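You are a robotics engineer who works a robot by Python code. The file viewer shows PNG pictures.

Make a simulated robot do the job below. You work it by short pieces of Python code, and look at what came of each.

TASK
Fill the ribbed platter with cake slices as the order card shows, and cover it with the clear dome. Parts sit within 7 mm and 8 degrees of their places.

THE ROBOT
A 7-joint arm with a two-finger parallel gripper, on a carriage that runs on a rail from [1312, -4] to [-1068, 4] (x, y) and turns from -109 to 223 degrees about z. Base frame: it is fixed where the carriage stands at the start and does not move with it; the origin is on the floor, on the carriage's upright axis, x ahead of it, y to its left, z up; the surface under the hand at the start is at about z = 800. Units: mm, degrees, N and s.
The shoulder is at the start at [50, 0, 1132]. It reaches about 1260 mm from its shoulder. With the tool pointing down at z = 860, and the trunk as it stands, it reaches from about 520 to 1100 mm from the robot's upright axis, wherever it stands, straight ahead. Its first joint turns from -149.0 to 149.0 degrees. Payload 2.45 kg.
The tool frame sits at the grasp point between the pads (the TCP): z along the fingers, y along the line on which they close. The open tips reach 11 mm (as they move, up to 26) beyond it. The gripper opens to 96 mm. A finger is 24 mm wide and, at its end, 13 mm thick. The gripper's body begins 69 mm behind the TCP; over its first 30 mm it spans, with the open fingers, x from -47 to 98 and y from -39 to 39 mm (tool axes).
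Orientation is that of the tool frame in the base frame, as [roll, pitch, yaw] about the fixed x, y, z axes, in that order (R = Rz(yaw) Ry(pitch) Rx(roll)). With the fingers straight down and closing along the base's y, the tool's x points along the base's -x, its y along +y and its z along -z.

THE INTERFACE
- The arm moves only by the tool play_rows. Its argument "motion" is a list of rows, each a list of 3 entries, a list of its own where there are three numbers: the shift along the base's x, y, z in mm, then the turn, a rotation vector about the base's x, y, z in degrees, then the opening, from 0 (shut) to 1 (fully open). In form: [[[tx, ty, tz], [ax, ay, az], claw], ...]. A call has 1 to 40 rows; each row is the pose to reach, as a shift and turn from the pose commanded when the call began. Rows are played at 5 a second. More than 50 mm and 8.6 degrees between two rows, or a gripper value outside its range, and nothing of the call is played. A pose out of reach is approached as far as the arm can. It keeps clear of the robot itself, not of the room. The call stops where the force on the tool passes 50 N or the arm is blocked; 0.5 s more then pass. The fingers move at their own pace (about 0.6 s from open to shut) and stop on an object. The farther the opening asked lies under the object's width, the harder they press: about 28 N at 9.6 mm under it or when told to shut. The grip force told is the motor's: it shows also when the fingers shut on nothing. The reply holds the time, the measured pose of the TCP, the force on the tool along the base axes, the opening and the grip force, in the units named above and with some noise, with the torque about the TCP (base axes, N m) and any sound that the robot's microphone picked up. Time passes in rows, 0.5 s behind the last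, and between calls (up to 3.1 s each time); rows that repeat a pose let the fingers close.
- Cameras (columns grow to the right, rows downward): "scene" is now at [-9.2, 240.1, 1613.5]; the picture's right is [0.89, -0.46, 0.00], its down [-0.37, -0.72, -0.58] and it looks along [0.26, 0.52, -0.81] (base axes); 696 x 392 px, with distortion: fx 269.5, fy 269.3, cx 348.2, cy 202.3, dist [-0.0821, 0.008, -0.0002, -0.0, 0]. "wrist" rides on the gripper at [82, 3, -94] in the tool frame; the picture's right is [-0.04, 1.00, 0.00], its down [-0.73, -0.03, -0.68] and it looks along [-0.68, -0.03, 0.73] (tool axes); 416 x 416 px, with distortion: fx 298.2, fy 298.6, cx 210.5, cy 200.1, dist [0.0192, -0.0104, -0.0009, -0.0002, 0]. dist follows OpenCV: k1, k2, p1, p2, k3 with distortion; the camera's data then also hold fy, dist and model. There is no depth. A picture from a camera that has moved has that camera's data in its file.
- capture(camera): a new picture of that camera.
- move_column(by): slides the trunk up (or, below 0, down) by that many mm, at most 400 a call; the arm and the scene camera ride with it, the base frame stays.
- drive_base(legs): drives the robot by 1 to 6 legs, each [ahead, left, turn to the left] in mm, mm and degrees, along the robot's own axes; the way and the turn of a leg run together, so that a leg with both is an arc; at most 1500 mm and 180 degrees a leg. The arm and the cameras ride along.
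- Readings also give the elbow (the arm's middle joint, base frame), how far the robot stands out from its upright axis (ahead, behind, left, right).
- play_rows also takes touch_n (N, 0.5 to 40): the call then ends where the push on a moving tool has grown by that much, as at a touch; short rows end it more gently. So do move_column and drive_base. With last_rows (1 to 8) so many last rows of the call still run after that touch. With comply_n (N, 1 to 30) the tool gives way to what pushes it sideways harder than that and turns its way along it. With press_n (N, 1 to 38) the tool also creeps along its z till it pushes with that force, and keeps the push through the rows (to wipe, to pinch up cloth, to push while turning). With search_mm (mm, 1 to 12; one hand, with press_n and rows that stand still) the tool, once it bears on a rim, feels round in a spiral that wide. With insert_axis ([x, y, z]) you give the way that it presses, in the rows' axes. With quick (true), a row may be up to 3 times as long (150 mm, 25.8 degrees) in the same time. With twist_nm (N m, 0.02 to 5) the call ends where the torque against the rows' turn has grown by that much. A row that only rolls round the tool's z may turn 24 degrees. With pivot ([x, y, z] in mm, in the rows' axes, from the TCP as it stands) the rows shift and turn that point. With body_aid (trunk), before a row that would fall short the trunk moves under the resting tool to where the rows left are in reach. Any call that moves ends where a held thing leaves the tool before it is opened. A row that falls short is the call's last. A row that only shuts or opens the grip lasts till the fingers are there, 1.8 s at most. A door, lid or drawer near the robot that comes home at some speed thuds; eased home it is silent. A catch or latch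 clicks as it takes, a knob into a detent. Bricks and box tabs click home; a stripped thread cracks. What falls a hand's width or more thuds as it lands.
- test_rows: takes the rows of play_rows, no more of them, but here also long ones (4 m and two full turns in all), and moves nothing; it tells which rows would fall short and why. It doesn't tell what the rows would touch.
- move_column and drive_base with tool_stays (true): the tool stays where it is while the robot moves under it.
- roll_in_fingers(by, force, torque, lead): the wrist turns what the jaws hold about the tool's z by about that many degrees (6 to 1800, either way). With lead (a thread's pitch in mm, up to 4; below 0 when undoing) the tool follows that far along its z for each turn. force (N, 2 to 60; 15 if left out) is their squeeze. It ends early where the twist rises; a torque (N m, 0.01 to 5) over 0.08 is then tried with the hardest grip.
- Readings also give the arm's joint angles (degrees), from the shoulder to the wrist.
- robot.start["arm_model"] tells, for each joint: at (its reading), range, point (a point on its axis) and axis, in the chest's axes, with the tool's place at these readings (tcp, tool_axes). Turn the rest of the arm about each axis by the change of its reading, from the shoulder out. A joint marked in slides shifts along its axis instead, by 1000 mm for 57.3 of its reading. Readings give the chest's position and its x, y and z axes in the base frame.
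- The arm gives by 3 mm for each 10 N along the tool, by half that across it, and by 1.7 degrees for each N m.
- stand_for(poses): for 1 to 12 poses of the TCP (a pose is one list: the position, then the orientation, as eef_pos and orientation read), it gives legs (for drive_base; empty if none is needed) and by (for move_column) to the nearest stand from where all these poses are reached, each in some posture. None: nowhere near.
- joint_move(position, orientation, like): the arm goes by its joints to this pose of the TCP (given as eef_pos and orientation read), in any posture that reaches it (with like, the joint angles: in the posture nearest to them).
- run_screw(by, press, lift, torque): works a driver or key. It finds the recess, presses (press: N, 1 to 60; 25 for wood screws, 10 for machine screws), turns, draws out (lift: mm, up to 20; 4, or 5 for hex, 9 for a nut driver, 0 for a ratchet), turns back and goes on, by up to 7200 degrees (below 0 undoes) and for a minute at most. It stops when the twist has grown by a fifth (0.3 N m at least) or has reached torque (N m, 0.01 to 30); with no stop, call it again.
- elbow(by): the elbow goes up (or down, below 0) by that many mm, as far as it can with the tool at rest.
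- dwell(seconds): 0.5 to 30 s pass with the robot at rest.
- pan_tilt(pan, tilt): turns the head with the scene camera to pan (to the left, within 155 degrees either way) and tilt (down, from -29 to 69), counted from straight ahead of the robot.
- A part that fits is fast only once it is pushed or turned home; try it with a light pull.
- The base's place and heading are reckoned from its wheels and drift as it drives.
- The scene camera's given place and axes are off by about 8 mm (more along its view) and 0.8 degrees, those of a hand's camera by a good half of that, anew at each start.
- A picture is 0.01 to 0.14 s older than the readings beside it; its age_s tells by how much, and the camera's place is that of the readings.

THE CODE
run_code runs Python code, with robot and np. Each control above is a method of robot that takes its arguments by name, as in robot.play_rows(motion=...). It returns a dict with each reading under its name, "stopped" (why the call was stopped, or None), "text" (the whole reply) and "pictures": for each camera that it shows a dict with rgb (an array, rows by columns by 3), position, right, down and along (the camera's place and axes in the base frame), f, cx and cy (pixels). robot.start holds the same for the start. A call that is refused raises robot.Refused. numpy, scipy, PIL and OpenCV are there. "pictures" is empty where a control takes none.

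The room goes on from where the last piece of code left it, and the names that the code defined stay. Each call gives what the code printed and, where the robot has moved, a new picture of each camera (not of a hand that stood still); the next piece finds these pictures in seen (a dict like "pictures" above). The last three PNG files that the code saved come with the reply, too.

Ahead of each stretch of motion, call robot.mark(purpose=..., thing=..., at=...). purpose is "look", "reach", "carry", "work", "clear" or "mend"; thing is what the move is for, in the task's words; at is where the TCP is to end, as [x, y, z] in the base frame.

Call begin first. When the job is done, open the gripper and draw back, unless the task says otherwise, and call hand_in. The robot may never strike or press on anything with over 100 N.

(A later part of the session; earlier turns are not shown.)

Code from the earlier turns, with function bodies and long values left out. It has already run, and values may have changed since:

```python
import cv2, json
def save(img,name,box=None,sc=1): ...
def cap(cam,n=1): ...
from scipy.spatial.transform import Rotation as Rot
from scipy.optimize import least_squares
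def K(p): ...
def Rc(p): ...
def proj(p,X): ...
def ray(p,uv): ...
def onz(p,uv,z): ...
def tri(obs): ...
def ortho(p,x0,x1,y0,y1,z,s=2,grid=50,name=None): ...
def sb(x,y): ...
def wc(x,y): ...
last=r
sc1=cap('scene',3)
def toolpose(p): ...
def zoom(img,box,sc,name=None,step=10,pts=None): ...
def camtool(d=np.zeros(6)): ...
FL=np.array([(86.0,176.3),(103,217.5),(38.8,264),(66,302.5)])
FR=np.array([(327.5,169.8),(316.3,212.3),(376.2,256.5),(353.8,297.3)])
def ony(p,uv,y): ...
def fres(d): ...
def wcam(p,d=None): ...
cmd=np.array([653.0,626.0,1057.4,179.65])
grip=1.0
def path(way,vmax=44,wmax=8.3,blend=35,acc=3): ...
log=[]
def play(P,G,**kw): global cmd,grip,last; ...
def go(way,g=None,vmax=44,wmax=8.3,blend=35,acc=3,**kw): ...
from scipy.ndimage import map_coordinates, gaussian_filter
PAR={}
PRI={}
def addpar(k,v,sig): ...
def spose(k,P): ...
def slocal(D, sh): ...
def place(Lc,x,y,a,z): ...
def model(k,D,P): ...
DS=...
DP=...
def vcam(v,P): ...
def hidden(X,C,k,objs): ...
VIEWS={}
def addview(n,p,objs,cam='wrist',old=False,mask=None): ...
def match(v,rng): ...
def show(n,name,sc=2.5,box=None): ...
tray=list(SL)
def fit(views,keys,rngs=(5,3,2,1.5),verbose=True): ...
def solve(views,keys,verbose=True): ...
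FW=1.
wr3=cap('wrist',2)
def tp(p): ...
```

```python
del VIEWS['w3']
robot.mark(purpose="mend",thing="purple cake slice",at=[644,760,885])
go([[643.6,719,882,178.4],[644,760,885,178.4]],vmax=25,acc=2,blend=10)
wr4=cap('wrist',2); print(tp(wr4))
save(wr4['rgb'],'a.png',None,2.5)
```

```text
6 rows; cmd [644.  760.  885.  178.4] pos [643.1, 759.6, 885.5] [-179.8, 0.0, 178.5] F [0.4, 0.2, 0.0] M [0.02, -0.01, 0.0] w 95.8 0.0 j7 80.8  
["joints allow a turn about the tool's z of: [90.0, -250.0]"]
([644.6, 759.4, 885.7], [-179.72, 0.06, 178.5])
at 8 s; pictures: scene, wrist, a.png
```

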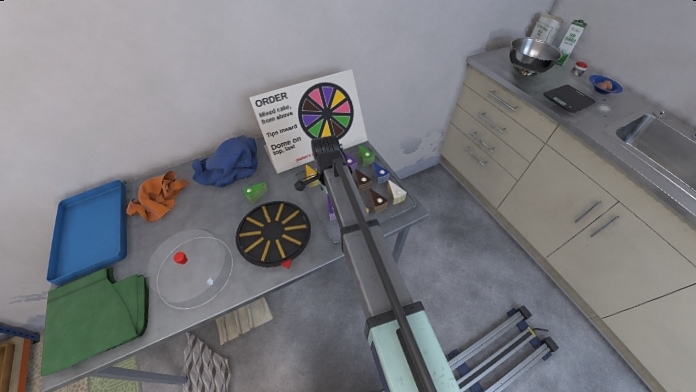

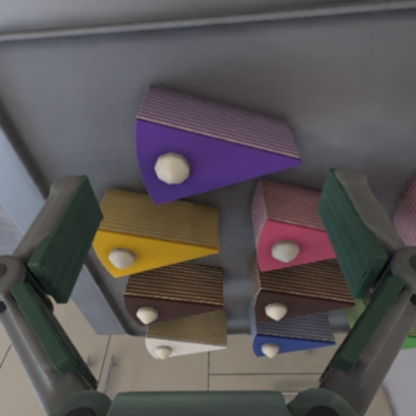

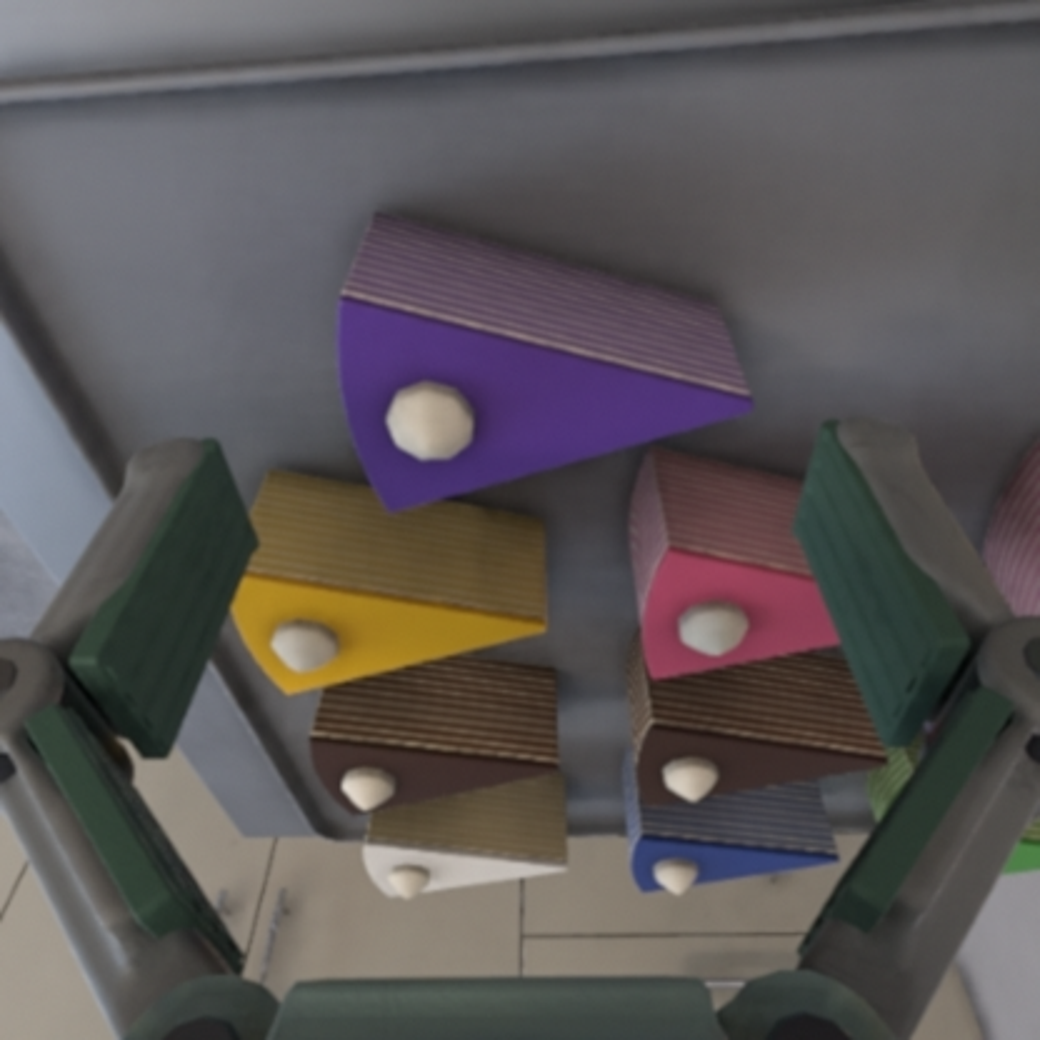

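```python
addpar('P1b',[644,763,88.5],[20,20,10])
tray=[k for k in tray if k!='P1']
addview('w4',wr4,tray+['P1b'])
allv=['w0','w1','w2','w4']
allk=['dW','shape','ztray','drift','plat','rib','P1','P1b']+tray
fit(['w4'],['P1b'],(8,5,3),verbose=['P1b'])
fit(allv,allk,(3,2,1.5),verbose=['dW','shape','ztray','P1b','ew4','plat','rib'])
show('w4','a.png')
```

```text
{'w4': (143, 0.24)}
P1b [642.75, 762.72, 89.96] +- [0.29, 0.34, 0.59]
{'w0': (234, 0.15), 'w1': (169, 0.13), 'w2': (172, 0.13), 'w4': (131, 0.16)}
dW [0.35, 1.36, 8.4, 0.2, 0.39, 0.02] +- [0.37, 0.35, 1.39, 0.08, 0.07, 0.17]
shape [83.13, 1.53, 27.33, 4.04, 40.18] +- [0.48, 0.17, 0.14, 0.21, 0.44]
ztray [845.58] +- [1.51]
plat [432.06, 773.23, -0.27] +- [6.74, 3.07, 0.21]
rib [39.3, 111.45, 5.32, 818.68] +- [0.96, 2.39, 0.19, 6.93]
P1b [642.14, 762.78, 88.91] +- [0.55, 0.53, 0.38]
ew4 [-0.59, 0.36, -0.21, -0.05, 0.0, 0.03] +- [0.32, 0.31, 0.32, 0.05, 0.05, 0.05]
at 8 s; pictures: a.png
```

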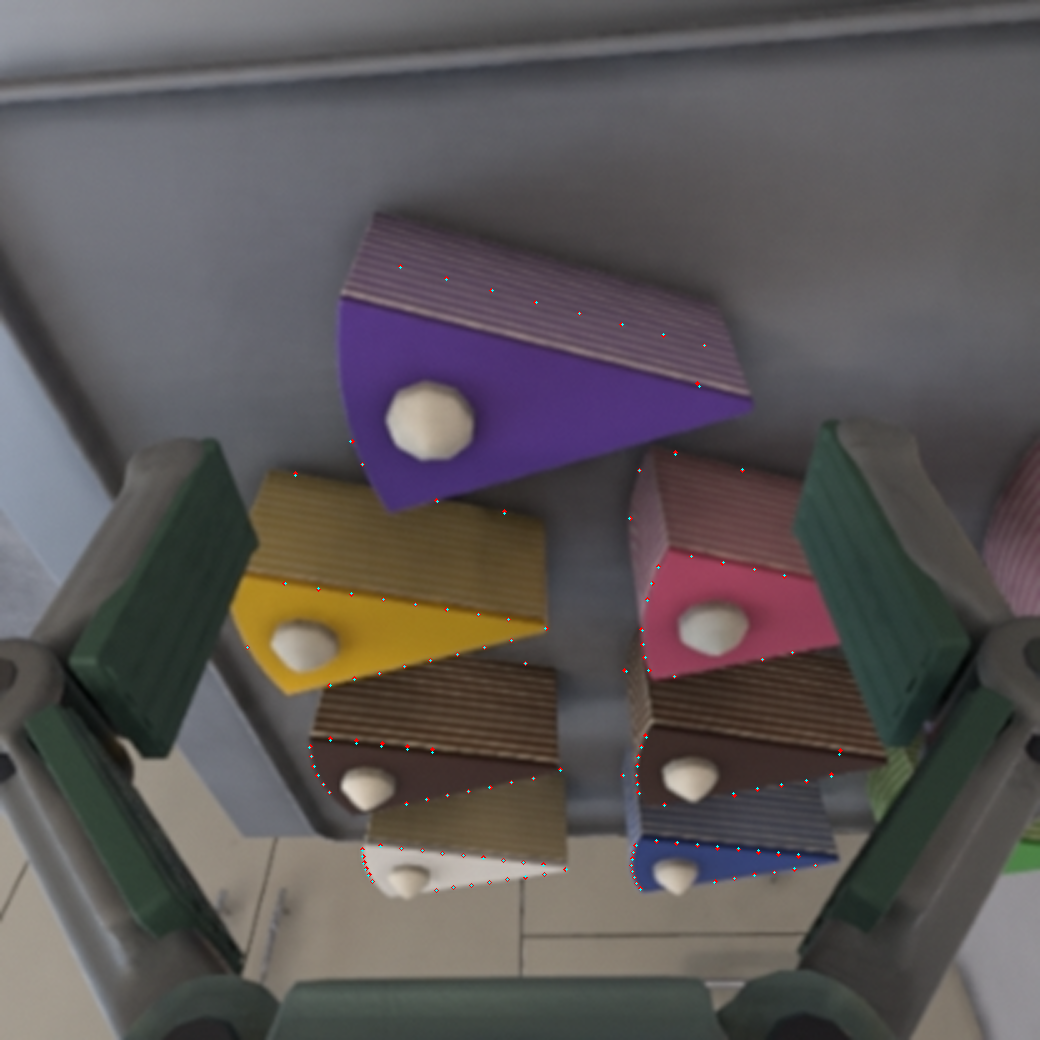

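```python
def initslice(n,k,tip,c1,c2):
    z=spose(k,PAR)[3]; Q=onz(vcam(VIEWS[n],PAR),[tip,c1,c2],z); b=(Q[1]+Q[2])/2; d=Q[0]-b; l=np.linalg.norm(d)
    c=(Q[0]+b)/2-d/l*2; v=[c[0],c[1],np.degrees(np.arctan2(d[1],d[0]))]
    print(k,np.array(v),'len',l+4,'width',np.linalg.norm(Q[1]-Q[2])); addpar(k,v,[20,20,10])
initslice('w4','P1b',wc(752,405),wc(342,296),wc(390,512))
fit(allv,allk,(3,2,1.5),verbose=['dW','shape','ztray','P1b','ew4','plat','rib'])
show('w4','a.png')
```

```text
P1b [651.8 764.8  88.7] len 82.42980110904804 width 54.00454694019015
{'w0': (234, 0.16), 'w1': (169, 0.13), 'w2': (173, 0.16), 'w4': (151, 0.15)}
dW [0.38, 1.3, 8.42, 0.18, 0.36, 0.0] +- [0.36, 0.34, 1.39, 0.08, 0.07, 0.17]
shape [83.09, 1.62, 27.34, 4.13, 39.89] +- [0.45, 0.16, 0.13, 0.21, 0.43]
ztray [845.67] +- [1.51]
plat [431.88, 773.17, -0.24] +- [6.74, 3.07, 0.21]
rib [39.33, 111.46, 5.34, 818.68] +- [0.96, 2.39, 0.19, 6.93]
P1b [651.69, 764.83, 88.7] +- [0.55, 0.4, 0.29]
ew4 [-0.5, 0.38, -0.23, -0.04, -0.0, 0.02] +- [0.32, 0.31, 0.32, 0.05, 0.05, 0.05]
at 8 s; pictures: a.png
```

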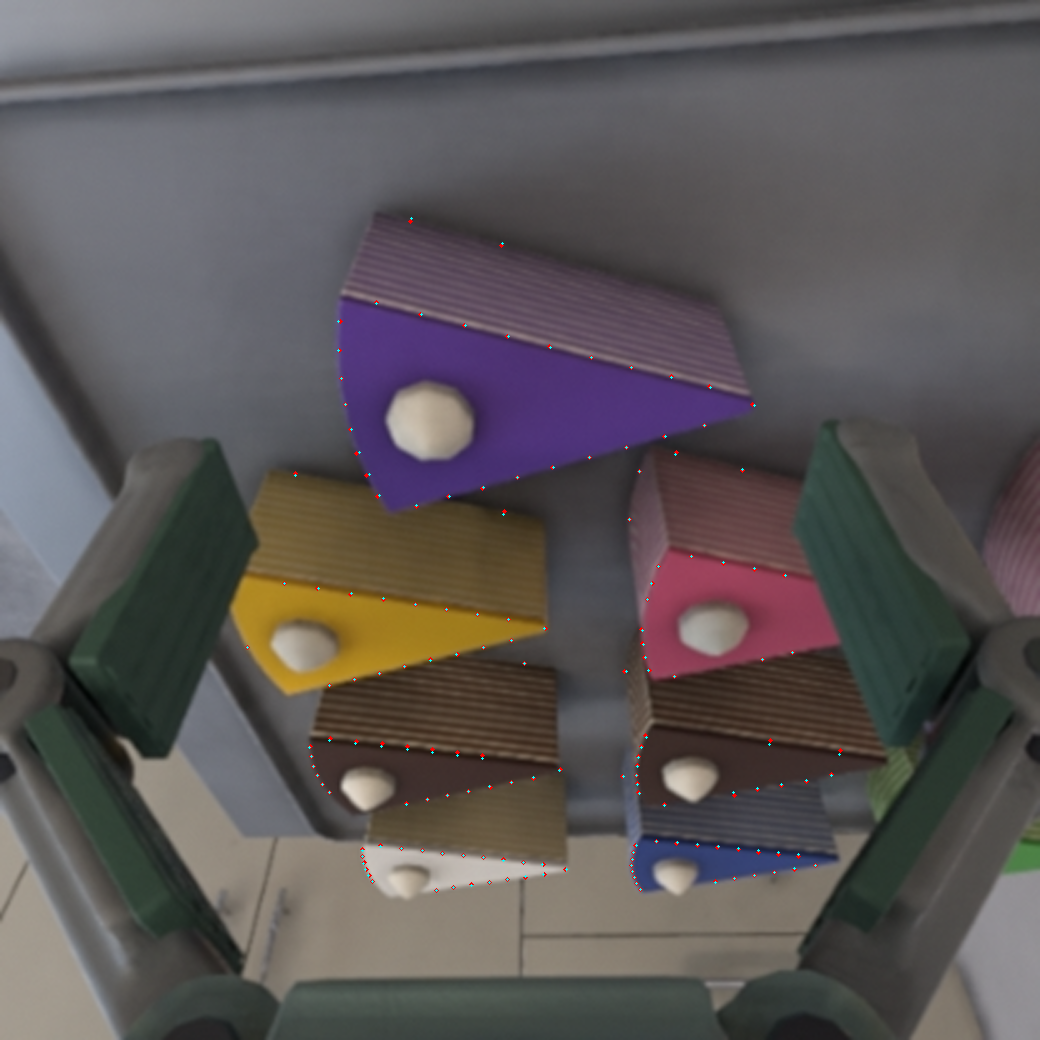

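```python
robot.mark(purpose="reach",thing="purple cake slice",at=[651.6,764.8,833])
r=go([[651.6,764.8,868,178.6],[651.6,764.8,833,178.6]],vmax=20,acc=1,blend=8,touch_n=6)
wr5=cap('wrist',2); print(tp(wr5))
addview('w5',wr5,tray+['P1b']); allv.append('w5')
fit(allv,allk,(3,2,1.5),verbose=['dW','shape','ztray','P1b','ew5'])
show('w5','a.png')
```

```text
4 rows; cmd [651.6 764.8 833.  178.6] pos [651.4, 764.5, 832.4] [-179.8, 0.0, 178.5] F [-0.5, -0.5, 0.5] M [-0.01, 0.01, -0.01] w 95.8 0.0 j7 80.3  
["joints allow a turn about the tool's z of: [90.0, -250.0]"]
([651.7, 765.3, 831.9], [-179.79, -0.02, 178.48])
{'w0': (234, 0.15), 'w1': (169, 0.12), 'w2': (173, 0.21), 'w4': (147, 0.2), 'w5': (86, 0.29)}
dW [0.35, 1.59, 8.38, 0.27, 0.38, 0.1] +- [0.36, 0.32, 1.39, 0.07, 0.06, 0.16]
shape [83.43, 1.6, 27.48, 4.14, 39.71] +- [0.41, 0.14, 0.11, 0.19, 0.4]
ztray [844.56] +- [1.45]
P1b [652.44, 764.72, 88.56] +- [0.49, 0.34, 0.24]
ew5 [-0.34, 0.06, 0.63, -0.02, -0.01, -0.02] +- [0.29, 0.26, 0.3, 0.05, 0.05, 0.05]
at 11 s; pictures: scene, wrist, a.png
```

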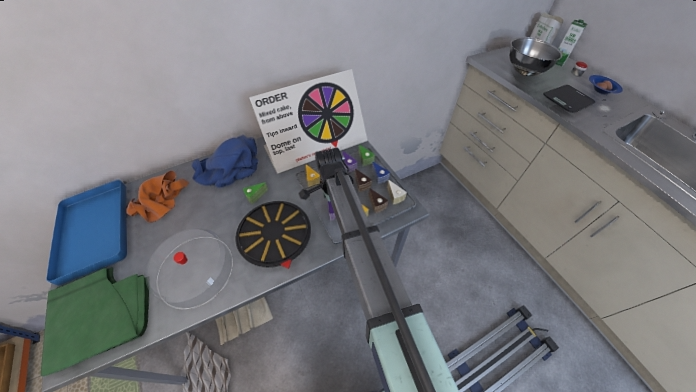

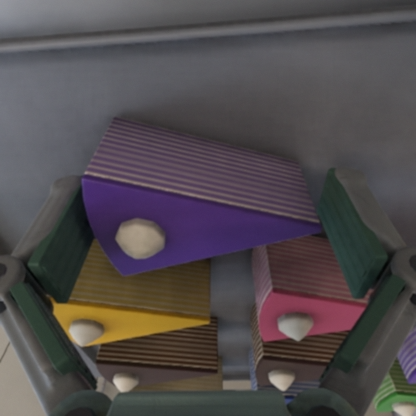

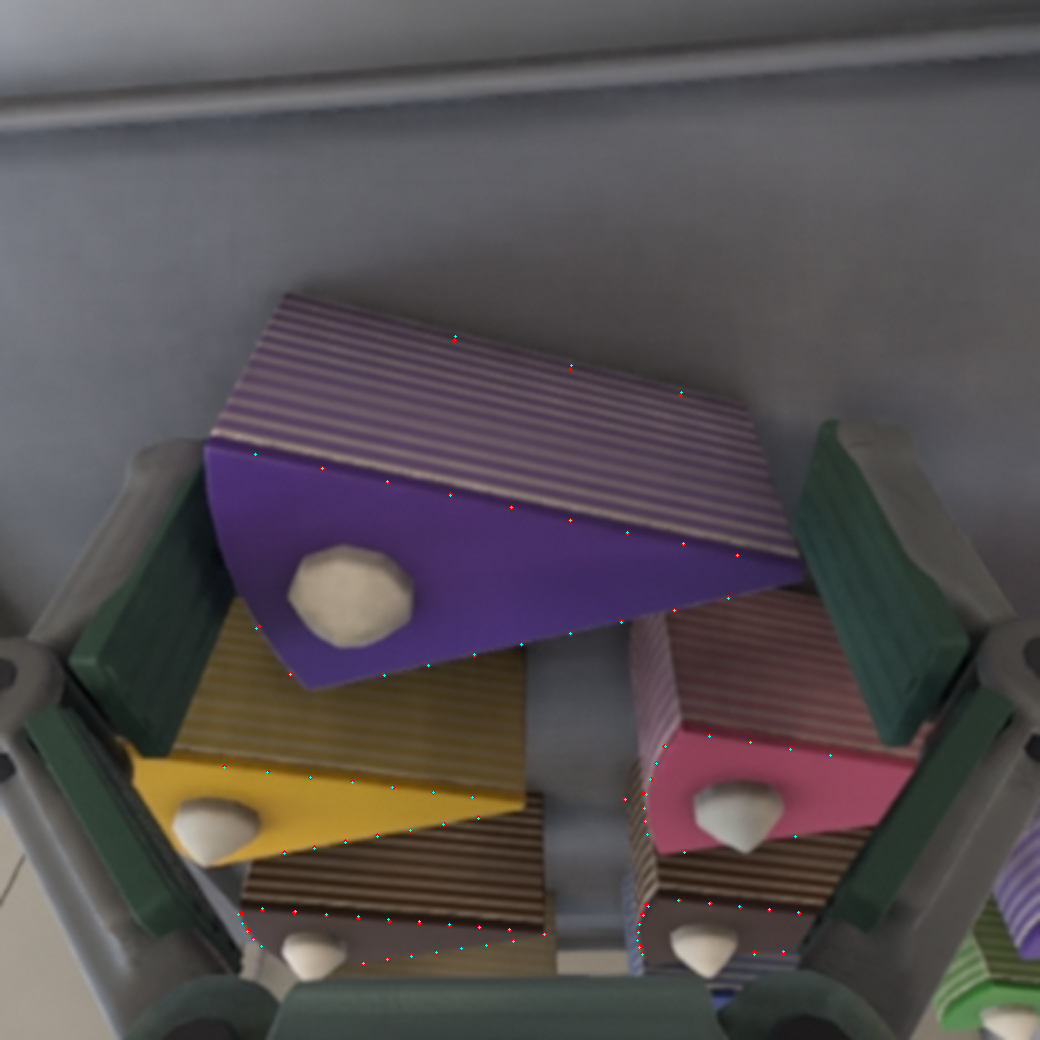

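```python
r=play([cmd]*2,[0.81]*2)
wr6=cap('wrist',2); save(wr6['rgb'],'a.png',None,2.5)
addpar('dS',np.zeros(6),[10,10,10,1,1,1])
m=np.zeros((392,696),np.uint8); cv2.fillPoly(m,[np.array([(325,100),(380,100),(400,200),(440,300),(370,300),(350,200),(333,182),(305,188),(305,165),(330,155)],np.int32)],1)
addview('s1',sc1,['plat','P1','K1','W'],cam='scene',mask=m)
print(onz(sc1,[(273.3,230.7)],818))
```

```text
2 rows; cmd [651.6 764.8 833.  178.6] pos [651.3, 764.3, 832.8] [-179.8, 0.0, 178.5] F [0.2, -1.3, 0.8] M [0.0, 0.02, 0.03] w 84.2 15.1 j7 80.3  
['mean force: [-0.08, -0.06, 0.5]', "joints allow a turn about the tool's z of: [90.0, -250.0]"]
[[422.6 755.  818. ]]
at 12 s; pictures: scene, wrist, a.png
```

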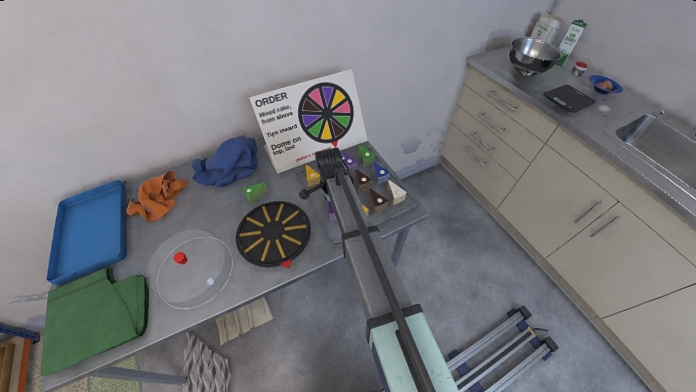

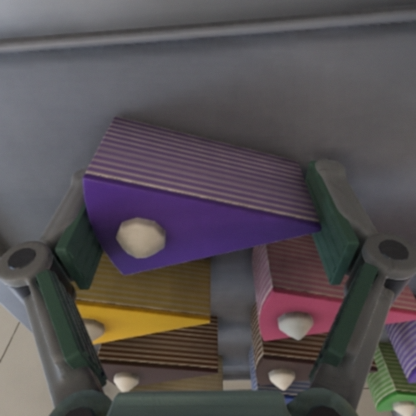

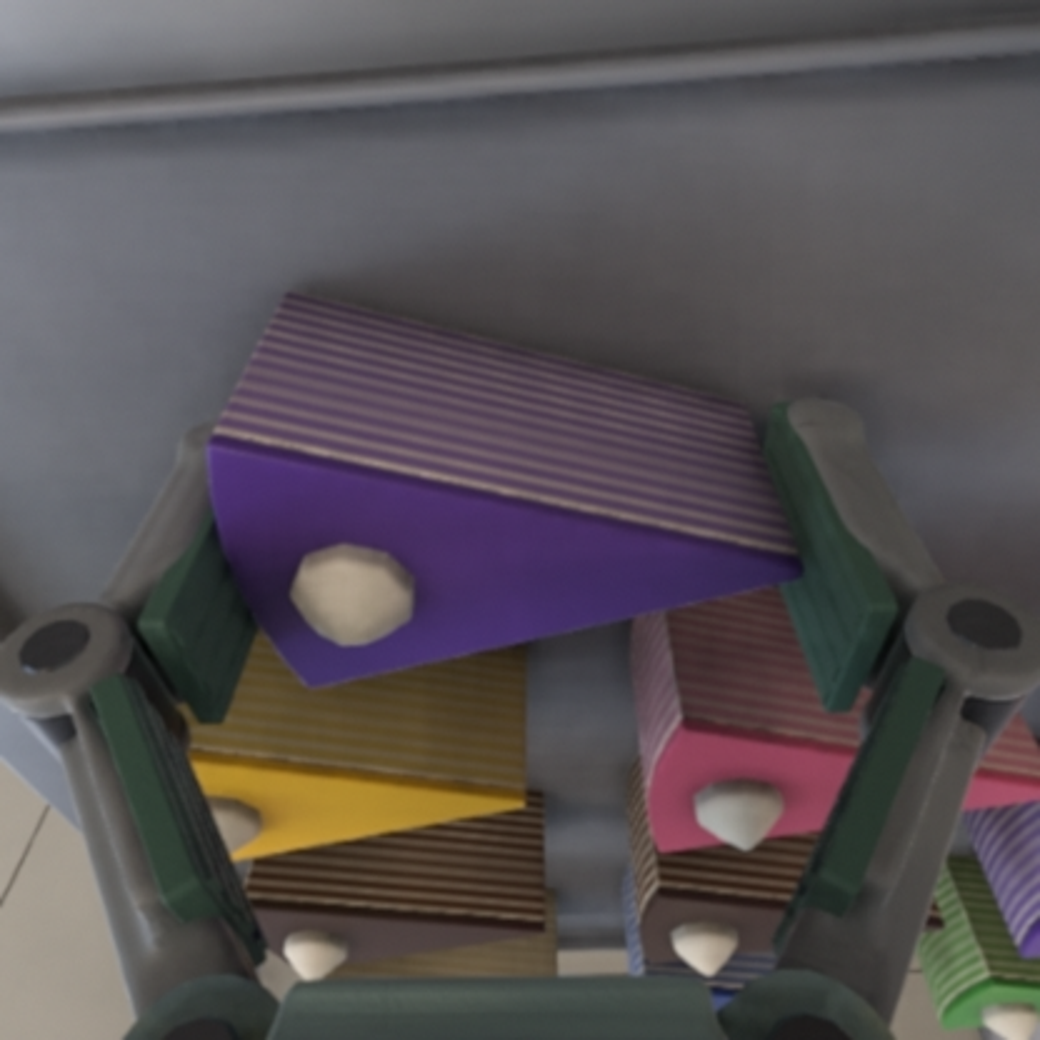

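```python
RS=69.
def slot(a):
    a=a+PAR['plat'][2]; return PAR['plat'][:2]+RS*np.array([np.cos(np.radians(a)),np.sin(np.radians(a))])
x,y=slot(72)
robot.mark(purpose="carry",thing="purple cake slice",at=[float(x),float(y),842])
way=[[cmd[0],cmd[1],910,cmd[3]],[x,y,905,342]]
try: r=go(way,wmax=12,blend=25)
except robot.Refused as e:
    print(e); r=go(way,blend=25)
wr7=cap('wrist',3); sc7=cap('scene',2); print(tp(wr7))
save(wr7['rgb'],'a.png',None,2.5)
```

```text
row 4 steps farther than a row can; nothing moved
24 rows; cmd [452.4 838.5 905.  342. ] pos [452.4, 838.5, 905.2] [179.8, 0.0, -18.2] F [-0.4, 0.3, -1.2] M [0.0, -0.02, -0.01] w 84.2 15.4 j7 -68.5  
["joints allow a turn about the tool's z of: [240.0, -100.0]"]
([453.6, 839.3, 905.7], [179.91, -0.18, -18.2])
at 17 s; pictures: scene, wrist, a.png
```

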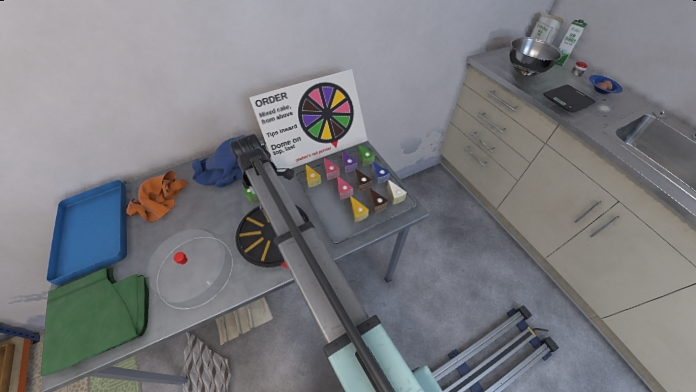

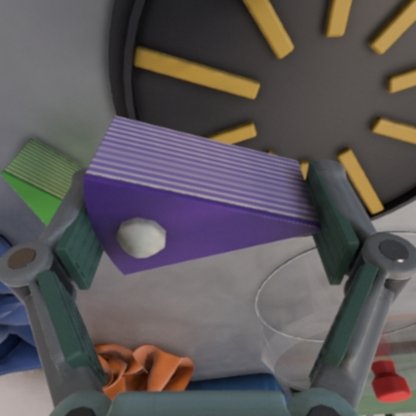

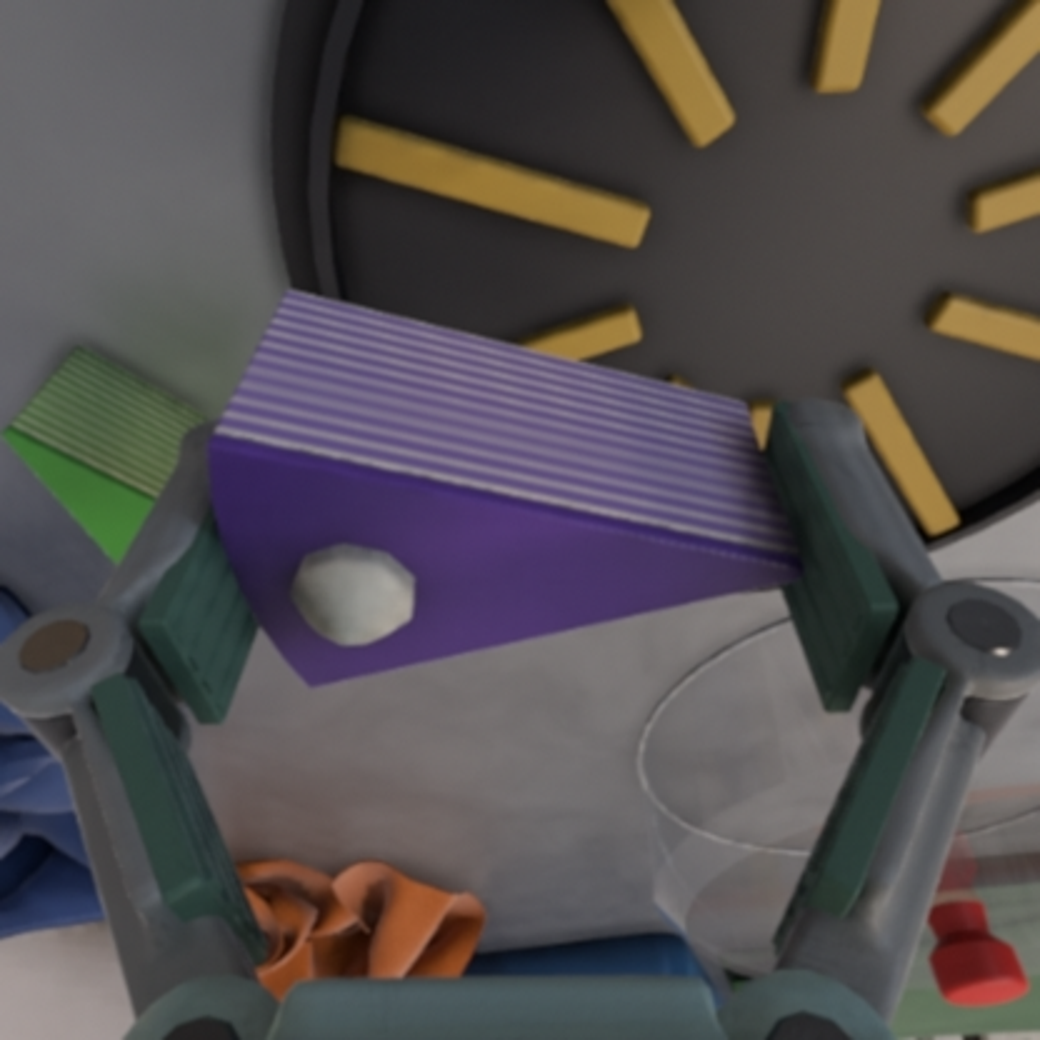

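```python
HM=np.zeros((416,416),np.uint8)
cv2.fillPoly(HM,[np.array([(0,250),(15,243),(40,239),(70,190),(73,173),(85,168),(116,115),(300,160),(312,159),(340,161),(347,180),(375,232),(400,232),(416,245),(416,416),(0,416)],np.int32)],1)
HM=cv2.dilate(HM,np.ones((13,13),np.uint8))
addpar('rib',list(PAR['rib'])+[3],[4,4,2,10,2])
def model(k,D,P):
    if k=='plat':
        r0,r1,w,z,h=P['rib']; e,t,i=D[:,0],D[:,1],D[:,2]
        u=np.where(e<2,r0+t*(r1-r0),np.where(e==2,r0,r1)); v=np.where(e==0,w,np.where(e==1,-w,(2*t-1)*w))
        return place(np.stack([u,v,-h*D[:,3]],1),P['plat'][0],P['plat'][1],P['plat'][2]+18+36*i,z)
    return place(slocal(D,P['shape']),*spose(k,P))
def match(v,rng):
    c=vcam(v,PAR); v['m']={}; Hh,Ww=v['mask'].shape
    for k in v['objs']:
        if k=='plat':
            D=np.c_[DP,np.zeros(len(DP))]; Dc=D.copy(); Dc[:,0]=D[:,0].astype(int)^1
            X=model(k,D,PAR); D[:,3]=(((X-model(k,Dc,PAR))*(c['position']-X)).sum(1)>0)&(D[:,0]!=3)
        else:
            D=DS.copy(); X=model(k,D,PAR); a=spose(k,PAR)[2]+np.choose(D[:,0].astype(int),[72,-72,180-(2*D[:,1]-1)*18,0])
            facing=(np.c_[np.cos(np.radians(a)),np.sin(np.radians(a))]*(c['position']-X)[:,:2]).sum(1)>0
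            D[facing&(D[:,2]==0),2]=FROST; D=D[facing|(D[:,2]<1)]
        X=model(k,D,PAR); uv=proj(c,X); D2=D.copy(); D2[:,1]+=.01
        tg=proj(c,model(k,D2,PAR))-uv; tg/=np.linalg.norm(tg,axis=1)[:,None]+1e-12; n=np.c_[-tg[:,1],tg[:,0]]
        cc=(X-c['position'])@Rc(c).T
        ok=(cc[:,2]>0)&(np.hypot(cc[:,0],cc[:,1])<1.5*cc[:,2])&(uv[:,0]>4)&(uv[:,0]<Ww-5)&(uv[:,1]>4)&(uv[:,1]<Hh-5)
        ok[ok]&=v['mask'][uv[ok,1].astype(int),uv[ok,0].astype(int)]==0
        if ok.sum()<4: continue
        ok[ok]&=~hidden(X[ok],c['position'],k,v['objs'])
        if ok.sum()<4: continue
        D,uv,n=D[ok],uv[ok],n[ok]; ts=np.arange(-rng-1,rng+1.01,.2)
        S=uv[:,None,:]+n[:,None,:]*ts[None,:,None]
        pr=np.stack([map_coordinates(v['im'][i],[S[...,1],S[...,0]],order=1,mode='nearest') for i in range(3)],-1)
        if k=='plat':
            ch=150*(pr[...,0]-pr[...,2])/(pr[...,0]+pr[...,2]+100)
            Dc=D.copy(); Dc[:,0]=D[:,0].astype(int)^1
            sg=np.sign(((proj(c,model(k,Dc,PAR))-uv)*n).sum(1)); g=gaussian_filter(ch,(0,3),order=(0,1),mode='nearest')*5*sg[:,None]
        else: g=np.linalg.norm(gaussian_filter(pr,(0,3,0),order=(0,1,0),mode='nearest')*5,axis=2)
        g[:,:5]=0; g[:,-5:]=0
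        j=g.argmax(1); gm=g.max(1); good=(gm>3)&(j>5)&(j<len(ts)-6)
        w=np.where(D[:,0]==3,.5,1) if k=='plat' else np.where((D[:,2]==1)|(D[:,0]==3),.4,1)
        if good.sum()>3: v['m'][k]=(D[good],(uv+n*ts[j][:,None])[good],n[good],w[good])
def hidden(X,C,k,objs):
    out=np.zeros(len(X),bool); L,tw,bw,sag,h=PAR['shape']
    d=C-X; d/=np.linalg.norm(d,axis=1)[:,None]
    S=X[:,None,:]+d[:,None,:]*np.arange(1,150,2.)[None,:,None]
    for o in objs:
        if o=='plat': continue
        x,y,a,z=spose(o,PAR); c,s_=np.cos(np.radians(a)),np.sin(np.radians(a))
        u=(S[...,0]-x)*c+(S[...,1]-y)*s_; v=-(S[...,0]-x)*s_+(S[...,1]-y)*c; w=S[...,2]-z; m=3.
        ins=((u+L/2-17)**2+v*v+(w-3)**2<11.5**2)
        if o!=k: ins|=(w<3)&(u<L/2+m)&(u>-L/2+sag*(v/bw)**2-m)&(np.abs(v)<tw+(L/2-u)/(L-sag)*(bw-tw)+m)
        out|=ins.any(1)
    return out
FROST=0.04
addview('w7',wr7,['plat'],mask=HM); allv.append('w7')
c=vcam(VIEWS['w7'],PAR)
ends=[wc(*q) for q in [(645,228),(720,132),(838,93),(937,120),(970,213),(938,310),(860,380),(638,323)]]
for z in(812,816,820):
    Q=onz(c,ends,z); o=least_squares(lambda v:np.hypot(Q[:,0]-v[0],Q[:,1]-v[1])-v[2],[432,773,39]); print(z,o.x)
    if z==816: c816=o.x
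PAR['plat'][:2]=c816[:2]; PAR['rib'][3]=816
fit(['w7'],['plat'],(6,4,3),verbose=['plat'])
fit(allv,allk,(4,3,2,1.5),verbose=['dW','shape','ztray','P1b','ew7','ew5','plat','rib','drift'])
show('w7','a.png')
```

```text
812 [426.8 775.4  41.1]
816 [429.1 776.1  40.2]
820 [431.4 776.9  39.3]
{'w7': (35, 0.24)}
plat [428.91, 775.99, -0.12] +- [0.48, 0.44, 0.1]
{'w0': (235, 0.17), 'w1': (177, 0.13), 'w2': (171, 0.15), 'w4': (161, 0.23), 'w5': (76, 0.39), 'w7': (35, 0.39)}
dW [0.73, 1.14, 8.49, 0.13, 0.28, -0.04] +- [0.34, 0.31, 1.38, 0.07, 0.06, 0.15]
shape [83.14, 1.29, 27.03, 4.14, 41.4] +- [0.42, 0.15, 0.11, 0.18, 0.4]
ztray [844.98] +- [1.44]
drift [-0.9, 0.22, -0.04] +- [1.6, 1.24, 0.1]
plat [429.62, 775.42, 0.0] +- [0.49, 0.41, 0.17]
rib [40.09, 113.41, 5.12, 818.72, 5.26] +- [0.25, 0.62, 0.14, 1.59, 0.6]
P1b [652.21, 765.24, 88.61] +- [0.48, 0.33, 0.24]
ew5 [0.31, -0.08, 0.71, 0.01, -0.06, 0.03] +- [0.29, 0.26, 0.3, 0.05, 0.05, 0.05]
ew7 [0.11, -0.22, 0.08, -0.01, -0.01, -0.0] +- [0.39, 0.37, 0.39, 0.06, 0.06, 0.06]
at 17 s; pictures: a.png
```

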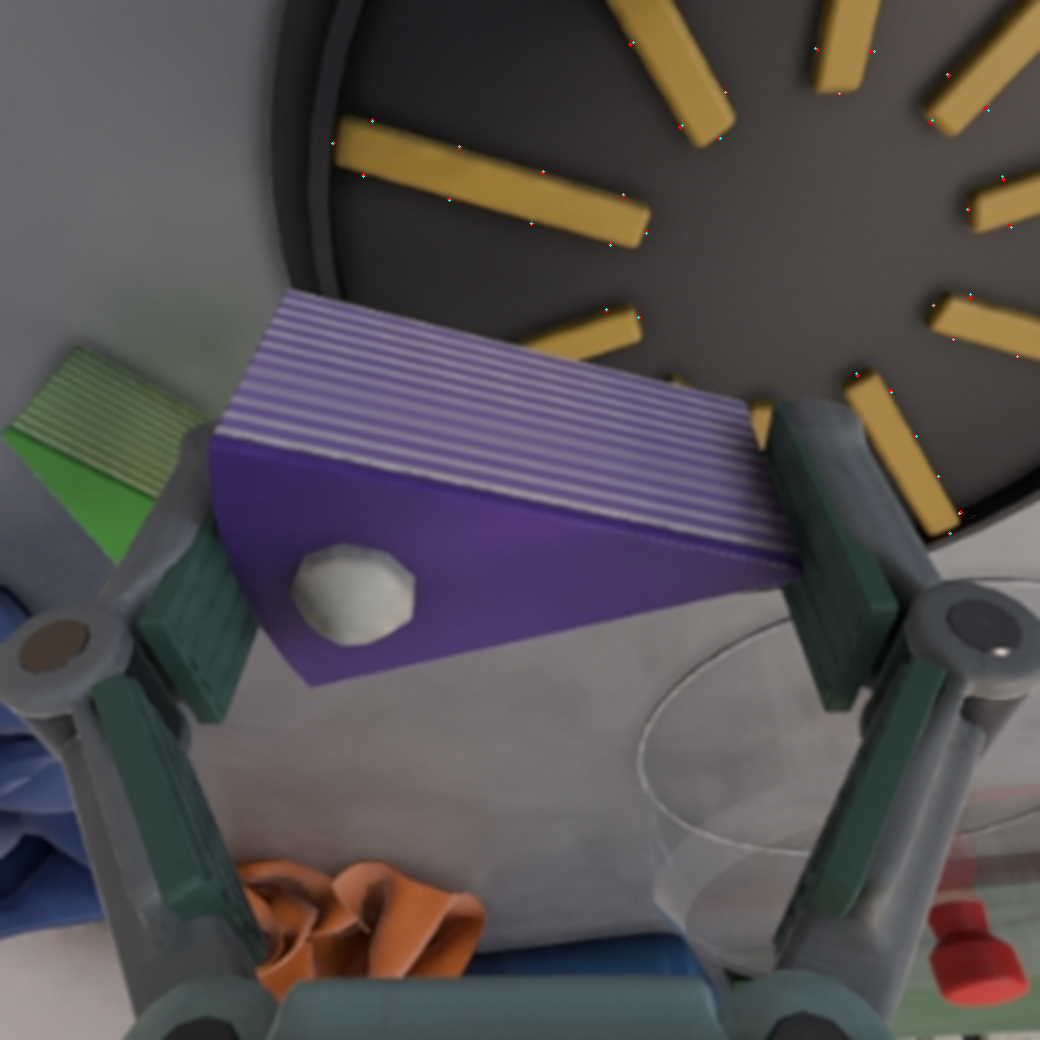

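```python
x,y=slot(72); x-=0.5; y-=0.4
r=play([[x+1,y+(cmd[1]-y)/2,888,342.1],[x,y,866,342.1],[x,y,856,342.1]],[grip]*3)
wr8=cap('wrist',2); print(tp(wr8),slot(72))
addview('w8',wr8,['plat'],mask=HM); allv.append('w8')
fit(allv,allk,(4,2,1.5),verbose=['dW','ew8','plat','rib'])
show('w8','a.png'); print(slot(72))
```

```text
3 rows; cmd [450.4 840.6 856.  342.1] pos [450.4, 841.1, 854.3] [179.9, -0.1, -17.9] F [-0.4, -0.5, -0.8] M [0.0, -0.01, 0.03] w 84.2 15.1 j7 -68.8  
["joints allow a turn about the tool's z of: [240.0, -100.0]"]
([452.8, 840.4, 856.0], [179.86, -0.08, -17.73]) [450.9 841. ]
{'w0': (232, 0.18), 'w1': (176, 0.12), 'w2': (171, 0.14), 'w4': (162, 0.25), 'w5': (75, 0.37), 'w7': (35, 0.19), 'w8': (21, 0.2)}
dW [0.65, 1.11, 8.46, 0.17, 0.3, -0.09] +- [0.33, 0.31, 1.38, 0.07, 0.06, 0.15]
plat [430.12, 775.34, 0.06] +- [0.45, 0.33, 0.16]
rib [39.96, 113.29, 5.18, 817.86, 4.11] +- [0.22, 0.56, 0.09, 1.53, 0.42]
ew8 [-0.39, 0.34, 0.3, 0.01, -0.0, -0.01] +- [0.31, 0.29, 0.34, 0.06, 0.06, 0.05]
[451.4 841. ]
at 18 s; pictures: scene, wrist, a.png
```

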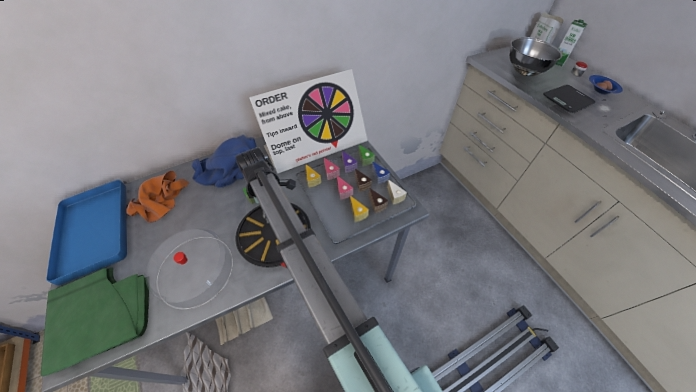

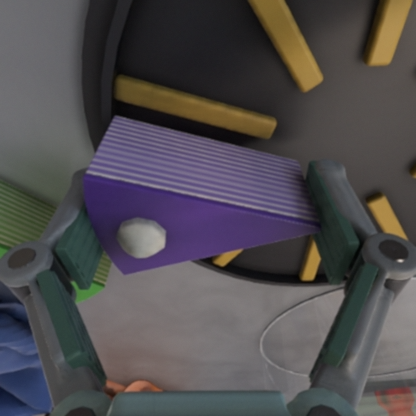

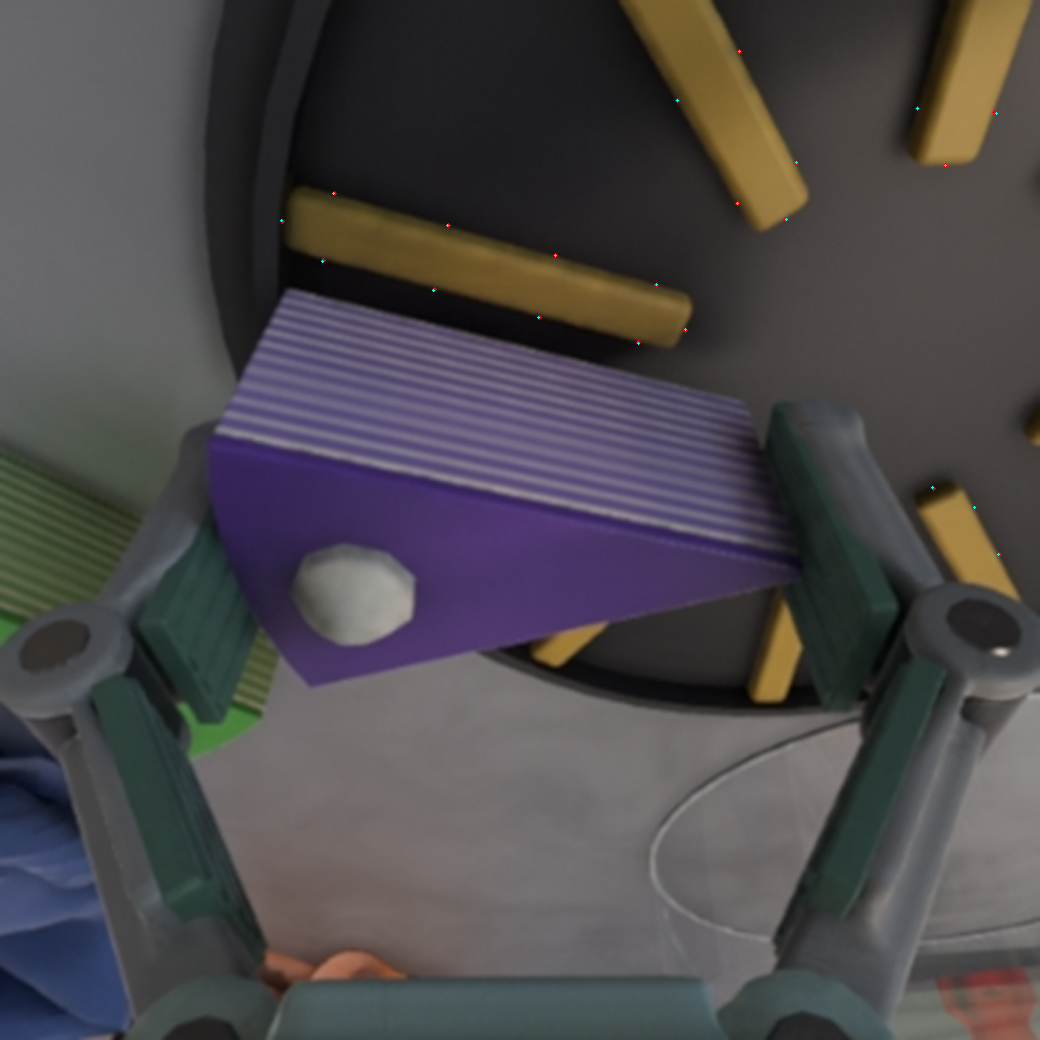

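```python
x,y=cmd[0]-0.8,cmd[1]+0.2
r=play([[x,y,z,342.0] for z in (851,847,844,842,840,838)],[grip]*6,touch_n=3)
wr9=cap('wrist',2); print(tp(wr9),slot(72))
save(wr9['rgb'],'a.png',None,2.5)
```

```text
6 rows; cmd [449.6 840.8 838.  342. ] pos [450.0, 840.9, 840.1] [179.9, -0.1, -17.7] F [-0.2, -0.2, 0.1] M [0.03, 0.02, 0.03] w 84.2 15.6 j7 -68.9 STOP stopped in row 6: the force on the tool changed by as much as was asked; the commanded pose now lies on the row's line, as far along as the tool got
["joints allow a turn about the tool's z of: [240.0, -100.0]", "stopped in row 6: the force on the tool changed by as much as was asked; the commanded pose now lies on the row's line, as far along as the tool got"]
([450.0, 842.2, 840.9], [179.93, -0.04, -17.68]) [451.4 841. ]
at 20 s; pictures: scene, wrist, a.png
```

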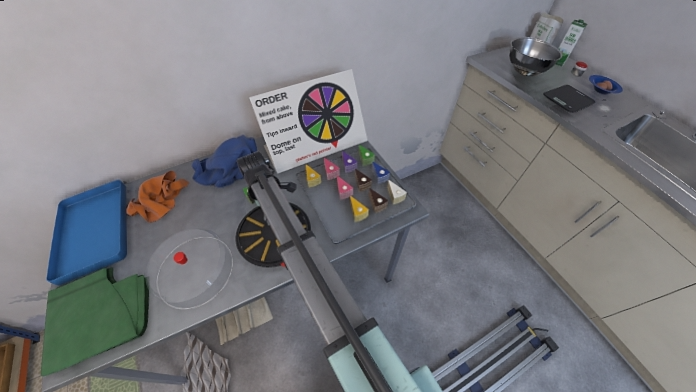

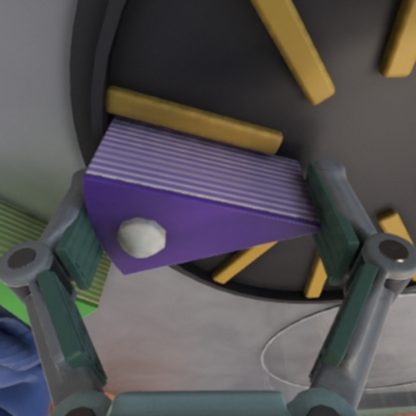

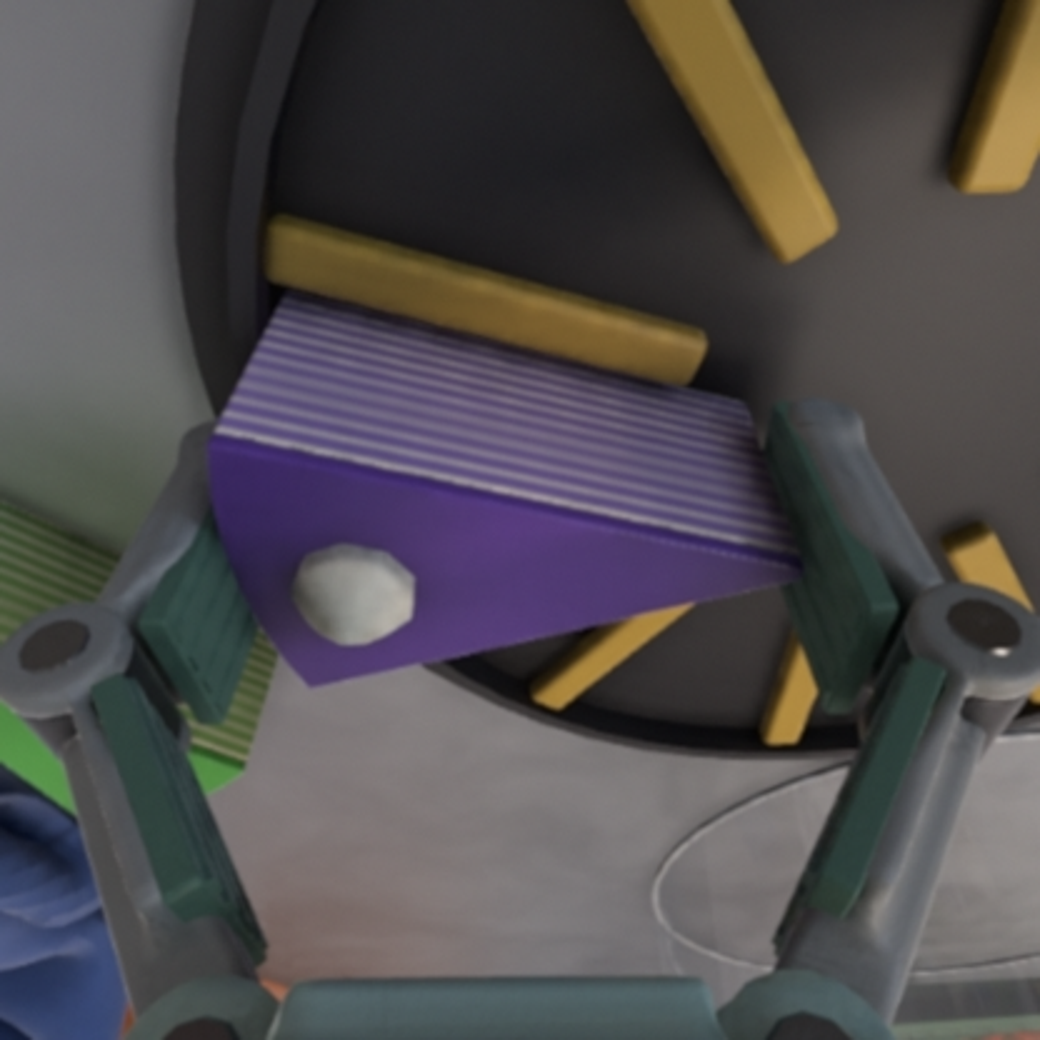

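```python
cmd[2]=840.2
def look(n,objs,mask=None,nn=2):
    p=cap('wrist',nn); v=addview(n,p,objs,mask=mask); Rt,t=v['T']
    v['T']=(Rt,(t+np.array(last['eef_pos'])+cmd[:3])/3); PRI['e'+n]=(np.zeros(6),np.array([.55,.55,.55,.07,.07,.07])); v['cmd']=cmd.copy(); print(n,tp(p)); return v
for n,i in [('w2',0),('w4',2),('w5',3),('w7',5),('w8',6)]:
    v=VIEWS[n]; Rt,t=toolpose(v['p']); print(n,t,log[i]); v['T']=(Rt,(t+np.array(log[i][1])+log[i][0][:3])/3); PRI['e'+n]=(np.zeros(6),np.array([.55,.55,.55,.07,.07,.07]))
PRI['ew1']=(np.zeros(6),np.array([.9,.9,.9,.07,.07,.07]))
look('w9',['plat'],HM); allv.append('w9')
fit(allv,allk,(4,2,1.5),verbose=['dW','shape','ztray','P1b','plat','rib','K1','Y1'])
def tl(n): return VIEWS[n]['T'][1]+PAR['e'+n][:3]
for n in ('w5','w7','w8','w9'): print(n,tl(n))
print(slot(72))
c=camtool(PAR['dW']); d=ray(c,[(53,183),(50,193),(30,225),(12,253),(365,175),(369,188),(390,222),(404,245)]); print(c['position']+d*((10-c['position'][0])/d[:,0])[:,None])
```

```text
w2 [646.2 718.1 925.8] (array([647., 717., 925., 180.]), [647.2, 716.9, 926.3], [-179.8, 0.0, -179.9])
w4 [644.6 759.4 885.7] (array([644. , 760. , 885. , 178.4]), [643.1, 759.6, 885.5], [-179.8, 0.0, 178.5])
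w5 [651.7 765.3 831.9] (array([651.6, 764.8, 833. , 178.6]), [651.4, 764.5, 832.4], [-179.8, 0.0, 178.5])
w7 [453.6 839.3 905.7] (array([452.4, 838.5, 905. , 342. ]), [452.4, 838.5, 905.2], [179.8, 0.0, -18.2])
w8 [452.8 840.4 856. ] (array([450.4, 840.6, 856. , 342.1]), [450.4, 841.1, 854.3], [179.9, -0.1, -17.9])
w9 ([450.0, 842.2, 840.9], [179.93, -0.04, -17.68])
{'w0': (231, 0.2), 'w1': (177, 0.12), 'w2': (172, 0.14), 'w4': (164, 0.25), 'w5': (75, 0.33), 'w7': (35, 0.31), 'w8': (21, 0.14), 'w9': (15, 0.33)}
dW [0.84, 1.27, 8.54, 0.17, 0.23, -0.0] +- [0.33, 0.33, 1.38, 0.07, 0.06, 0.17]
shape [83.2, 1.27, 27.05, 4.12, 41.41] +- [0.47, 0.15, 0.13, 0.18, 0.41]
ztray [844.92] +- [1.49]
plat [429.2, 775.46, -0.01] +- [0.53, 0.36, 0.17]
rib [39.85, 112.72, 5.13, 817.8, 4.28] +- [0.23, 0.6, 0.07, 1.55, 0.37]
P1b [651.88, 765.04, 88.6] +- [0.58, 0.39, 0.24]
Y1 [724.15, 718.48, 90.43] +- [0.76, 0.45, 0.31]
K1 [723.21, 828.89, 88.83] +- [0.86, 0.52, 0.37]
w5 [651.7 764.9 832.6]
w7 [453.  838.8 905. ]
w8 [451.1 840.7 855.7]
w9 [450.1 841.  840.8]
[450.5 841.1]
[[ 10.  -60.6   6.2]
 [ 10.  -59.3   0.2]
 [ 10.  -59.5 -16.3]
 [ 10.  -59.8 -28. ]
 [ 10.   60.8   5.5]
 [ 10.   59.4  -2.1]
 [ 10.   59.6 -19. ]
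 [ 10.   59.6 -28.4]]
at 20 s; pictures: none, as the robot has not moved
```

```python
def release_and_reach(k,psi,thing,nxt,zh=895,g=1.0):
    robot.mark(purpose="clear",thing=thing,at=[float(cmd[0]),float(cmd[1]),905])
    play([cmd],[g])
    x,y=PAR[k][:2]
    robot.mark(purpose="reach",thing=nxt,at=[float(x),float(y),833])
    return go([[cmd[0],cmd[1],912,cmd[3]],[x,y,zh,psi]],blend=28)
release_and_reach('K1',358.8,"purple cake slice","pink cake slice")
addpar('zplat',[853.2],[3]); addpar('s72',list(slot(72))+[252],[10,10,10]); placed=['s72']
look('w10',tray+placed+['plat']); allv.append('w10'); allk+=['zplat','s72']
fit(allv,allk,(4,3,2,1.5),verbose=['dW','shape','ztray','zplat','plat','rib','K1','Y1','K2','Y2','s72','ew10'])
show('w10','a.png')
```

```text
1 rows; cmd [449.6 840.8 840.2 342. ] pos [448.6, 840.9, 841.5] [179.9, -0.1, -17.7] F [-0.6, -0.5, -0.5] M [-0.03, 0.0, 0.02] w 95.9 0.0 j7 -68.8  
['mean force: [0.19, -0.02, 0.01]', "joints allow a turn about the tool's z of: [240.0, -100.0]"]
11 rows; cmd [723.2 828.9 895.  358.8] pos [721.7, 829.2, 895.8] [179.9, 0.4, -1.2] F [-0.6, -0.5, -0.2] M [0.0, -0.04, 0.02] w 95.9 0.0 j7 -103.8  
["joints allow a turn about the tool's z of: [270.0, -60.0]"]
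w10 ([724.2, 829.9, 895.0], [179.9, 0.31, -1.34])
{'w0': (234, 0.24), 'w1': (177, 0.14), 'w2': (171, 0.15), 'w4': (164, 0.26), 'w5': (73, 0.37), 'w7': (35, 0.27), 'w8': (21, 0.24), 'w9': (14, 0.25), 'w10': (136, 0.17)}
dW [1.47, 1.32, 8.56, 0.19, 0.23, -0.01] +- [0.24, 0.23, 1.29, 0.07, 0.05, 0.11]
shape [82.96, 1.27, 26.97, 4.2, 41.11] +- [0.37, 0.14, 0.11, 0.16, 0.35]
ztray [845.46] +- [1.33]
plat [429.49, 775.02, -0.04] +- [0.45, 0.33, 0.12]
rib [40.03, 113.42, 5.14, 817.29, 4.35] +- [0.19, 0.49, 0.06, 1.36, 0.25]
Y1 [722.7, 718.88, 90.58] +- [0.39, 0.38, 0.29]
K1 [721.7, 829.02, 88.82] +- [0.37, 0.39, 0.26]
Y2 [641.0, 937.92, 89.68] +- [0.92, 0.52, 1.21]
K2 [722.73, 938.34, 93.11] +- [0.75, 0.57, 1.2]
zplat [853.38] +- [1.83]
s72 [451.71, 841.28, 257.19] +- [4.17, 0.82, 1.27]
ew10 [0.5, -0.58, -0.31, 0.04, -0.01, -0.01] +- [0.48, 0.35, 0.35, 0.06, 0.06, 0.06]
at 24 s; pictures: scene, wrist, a.png
```

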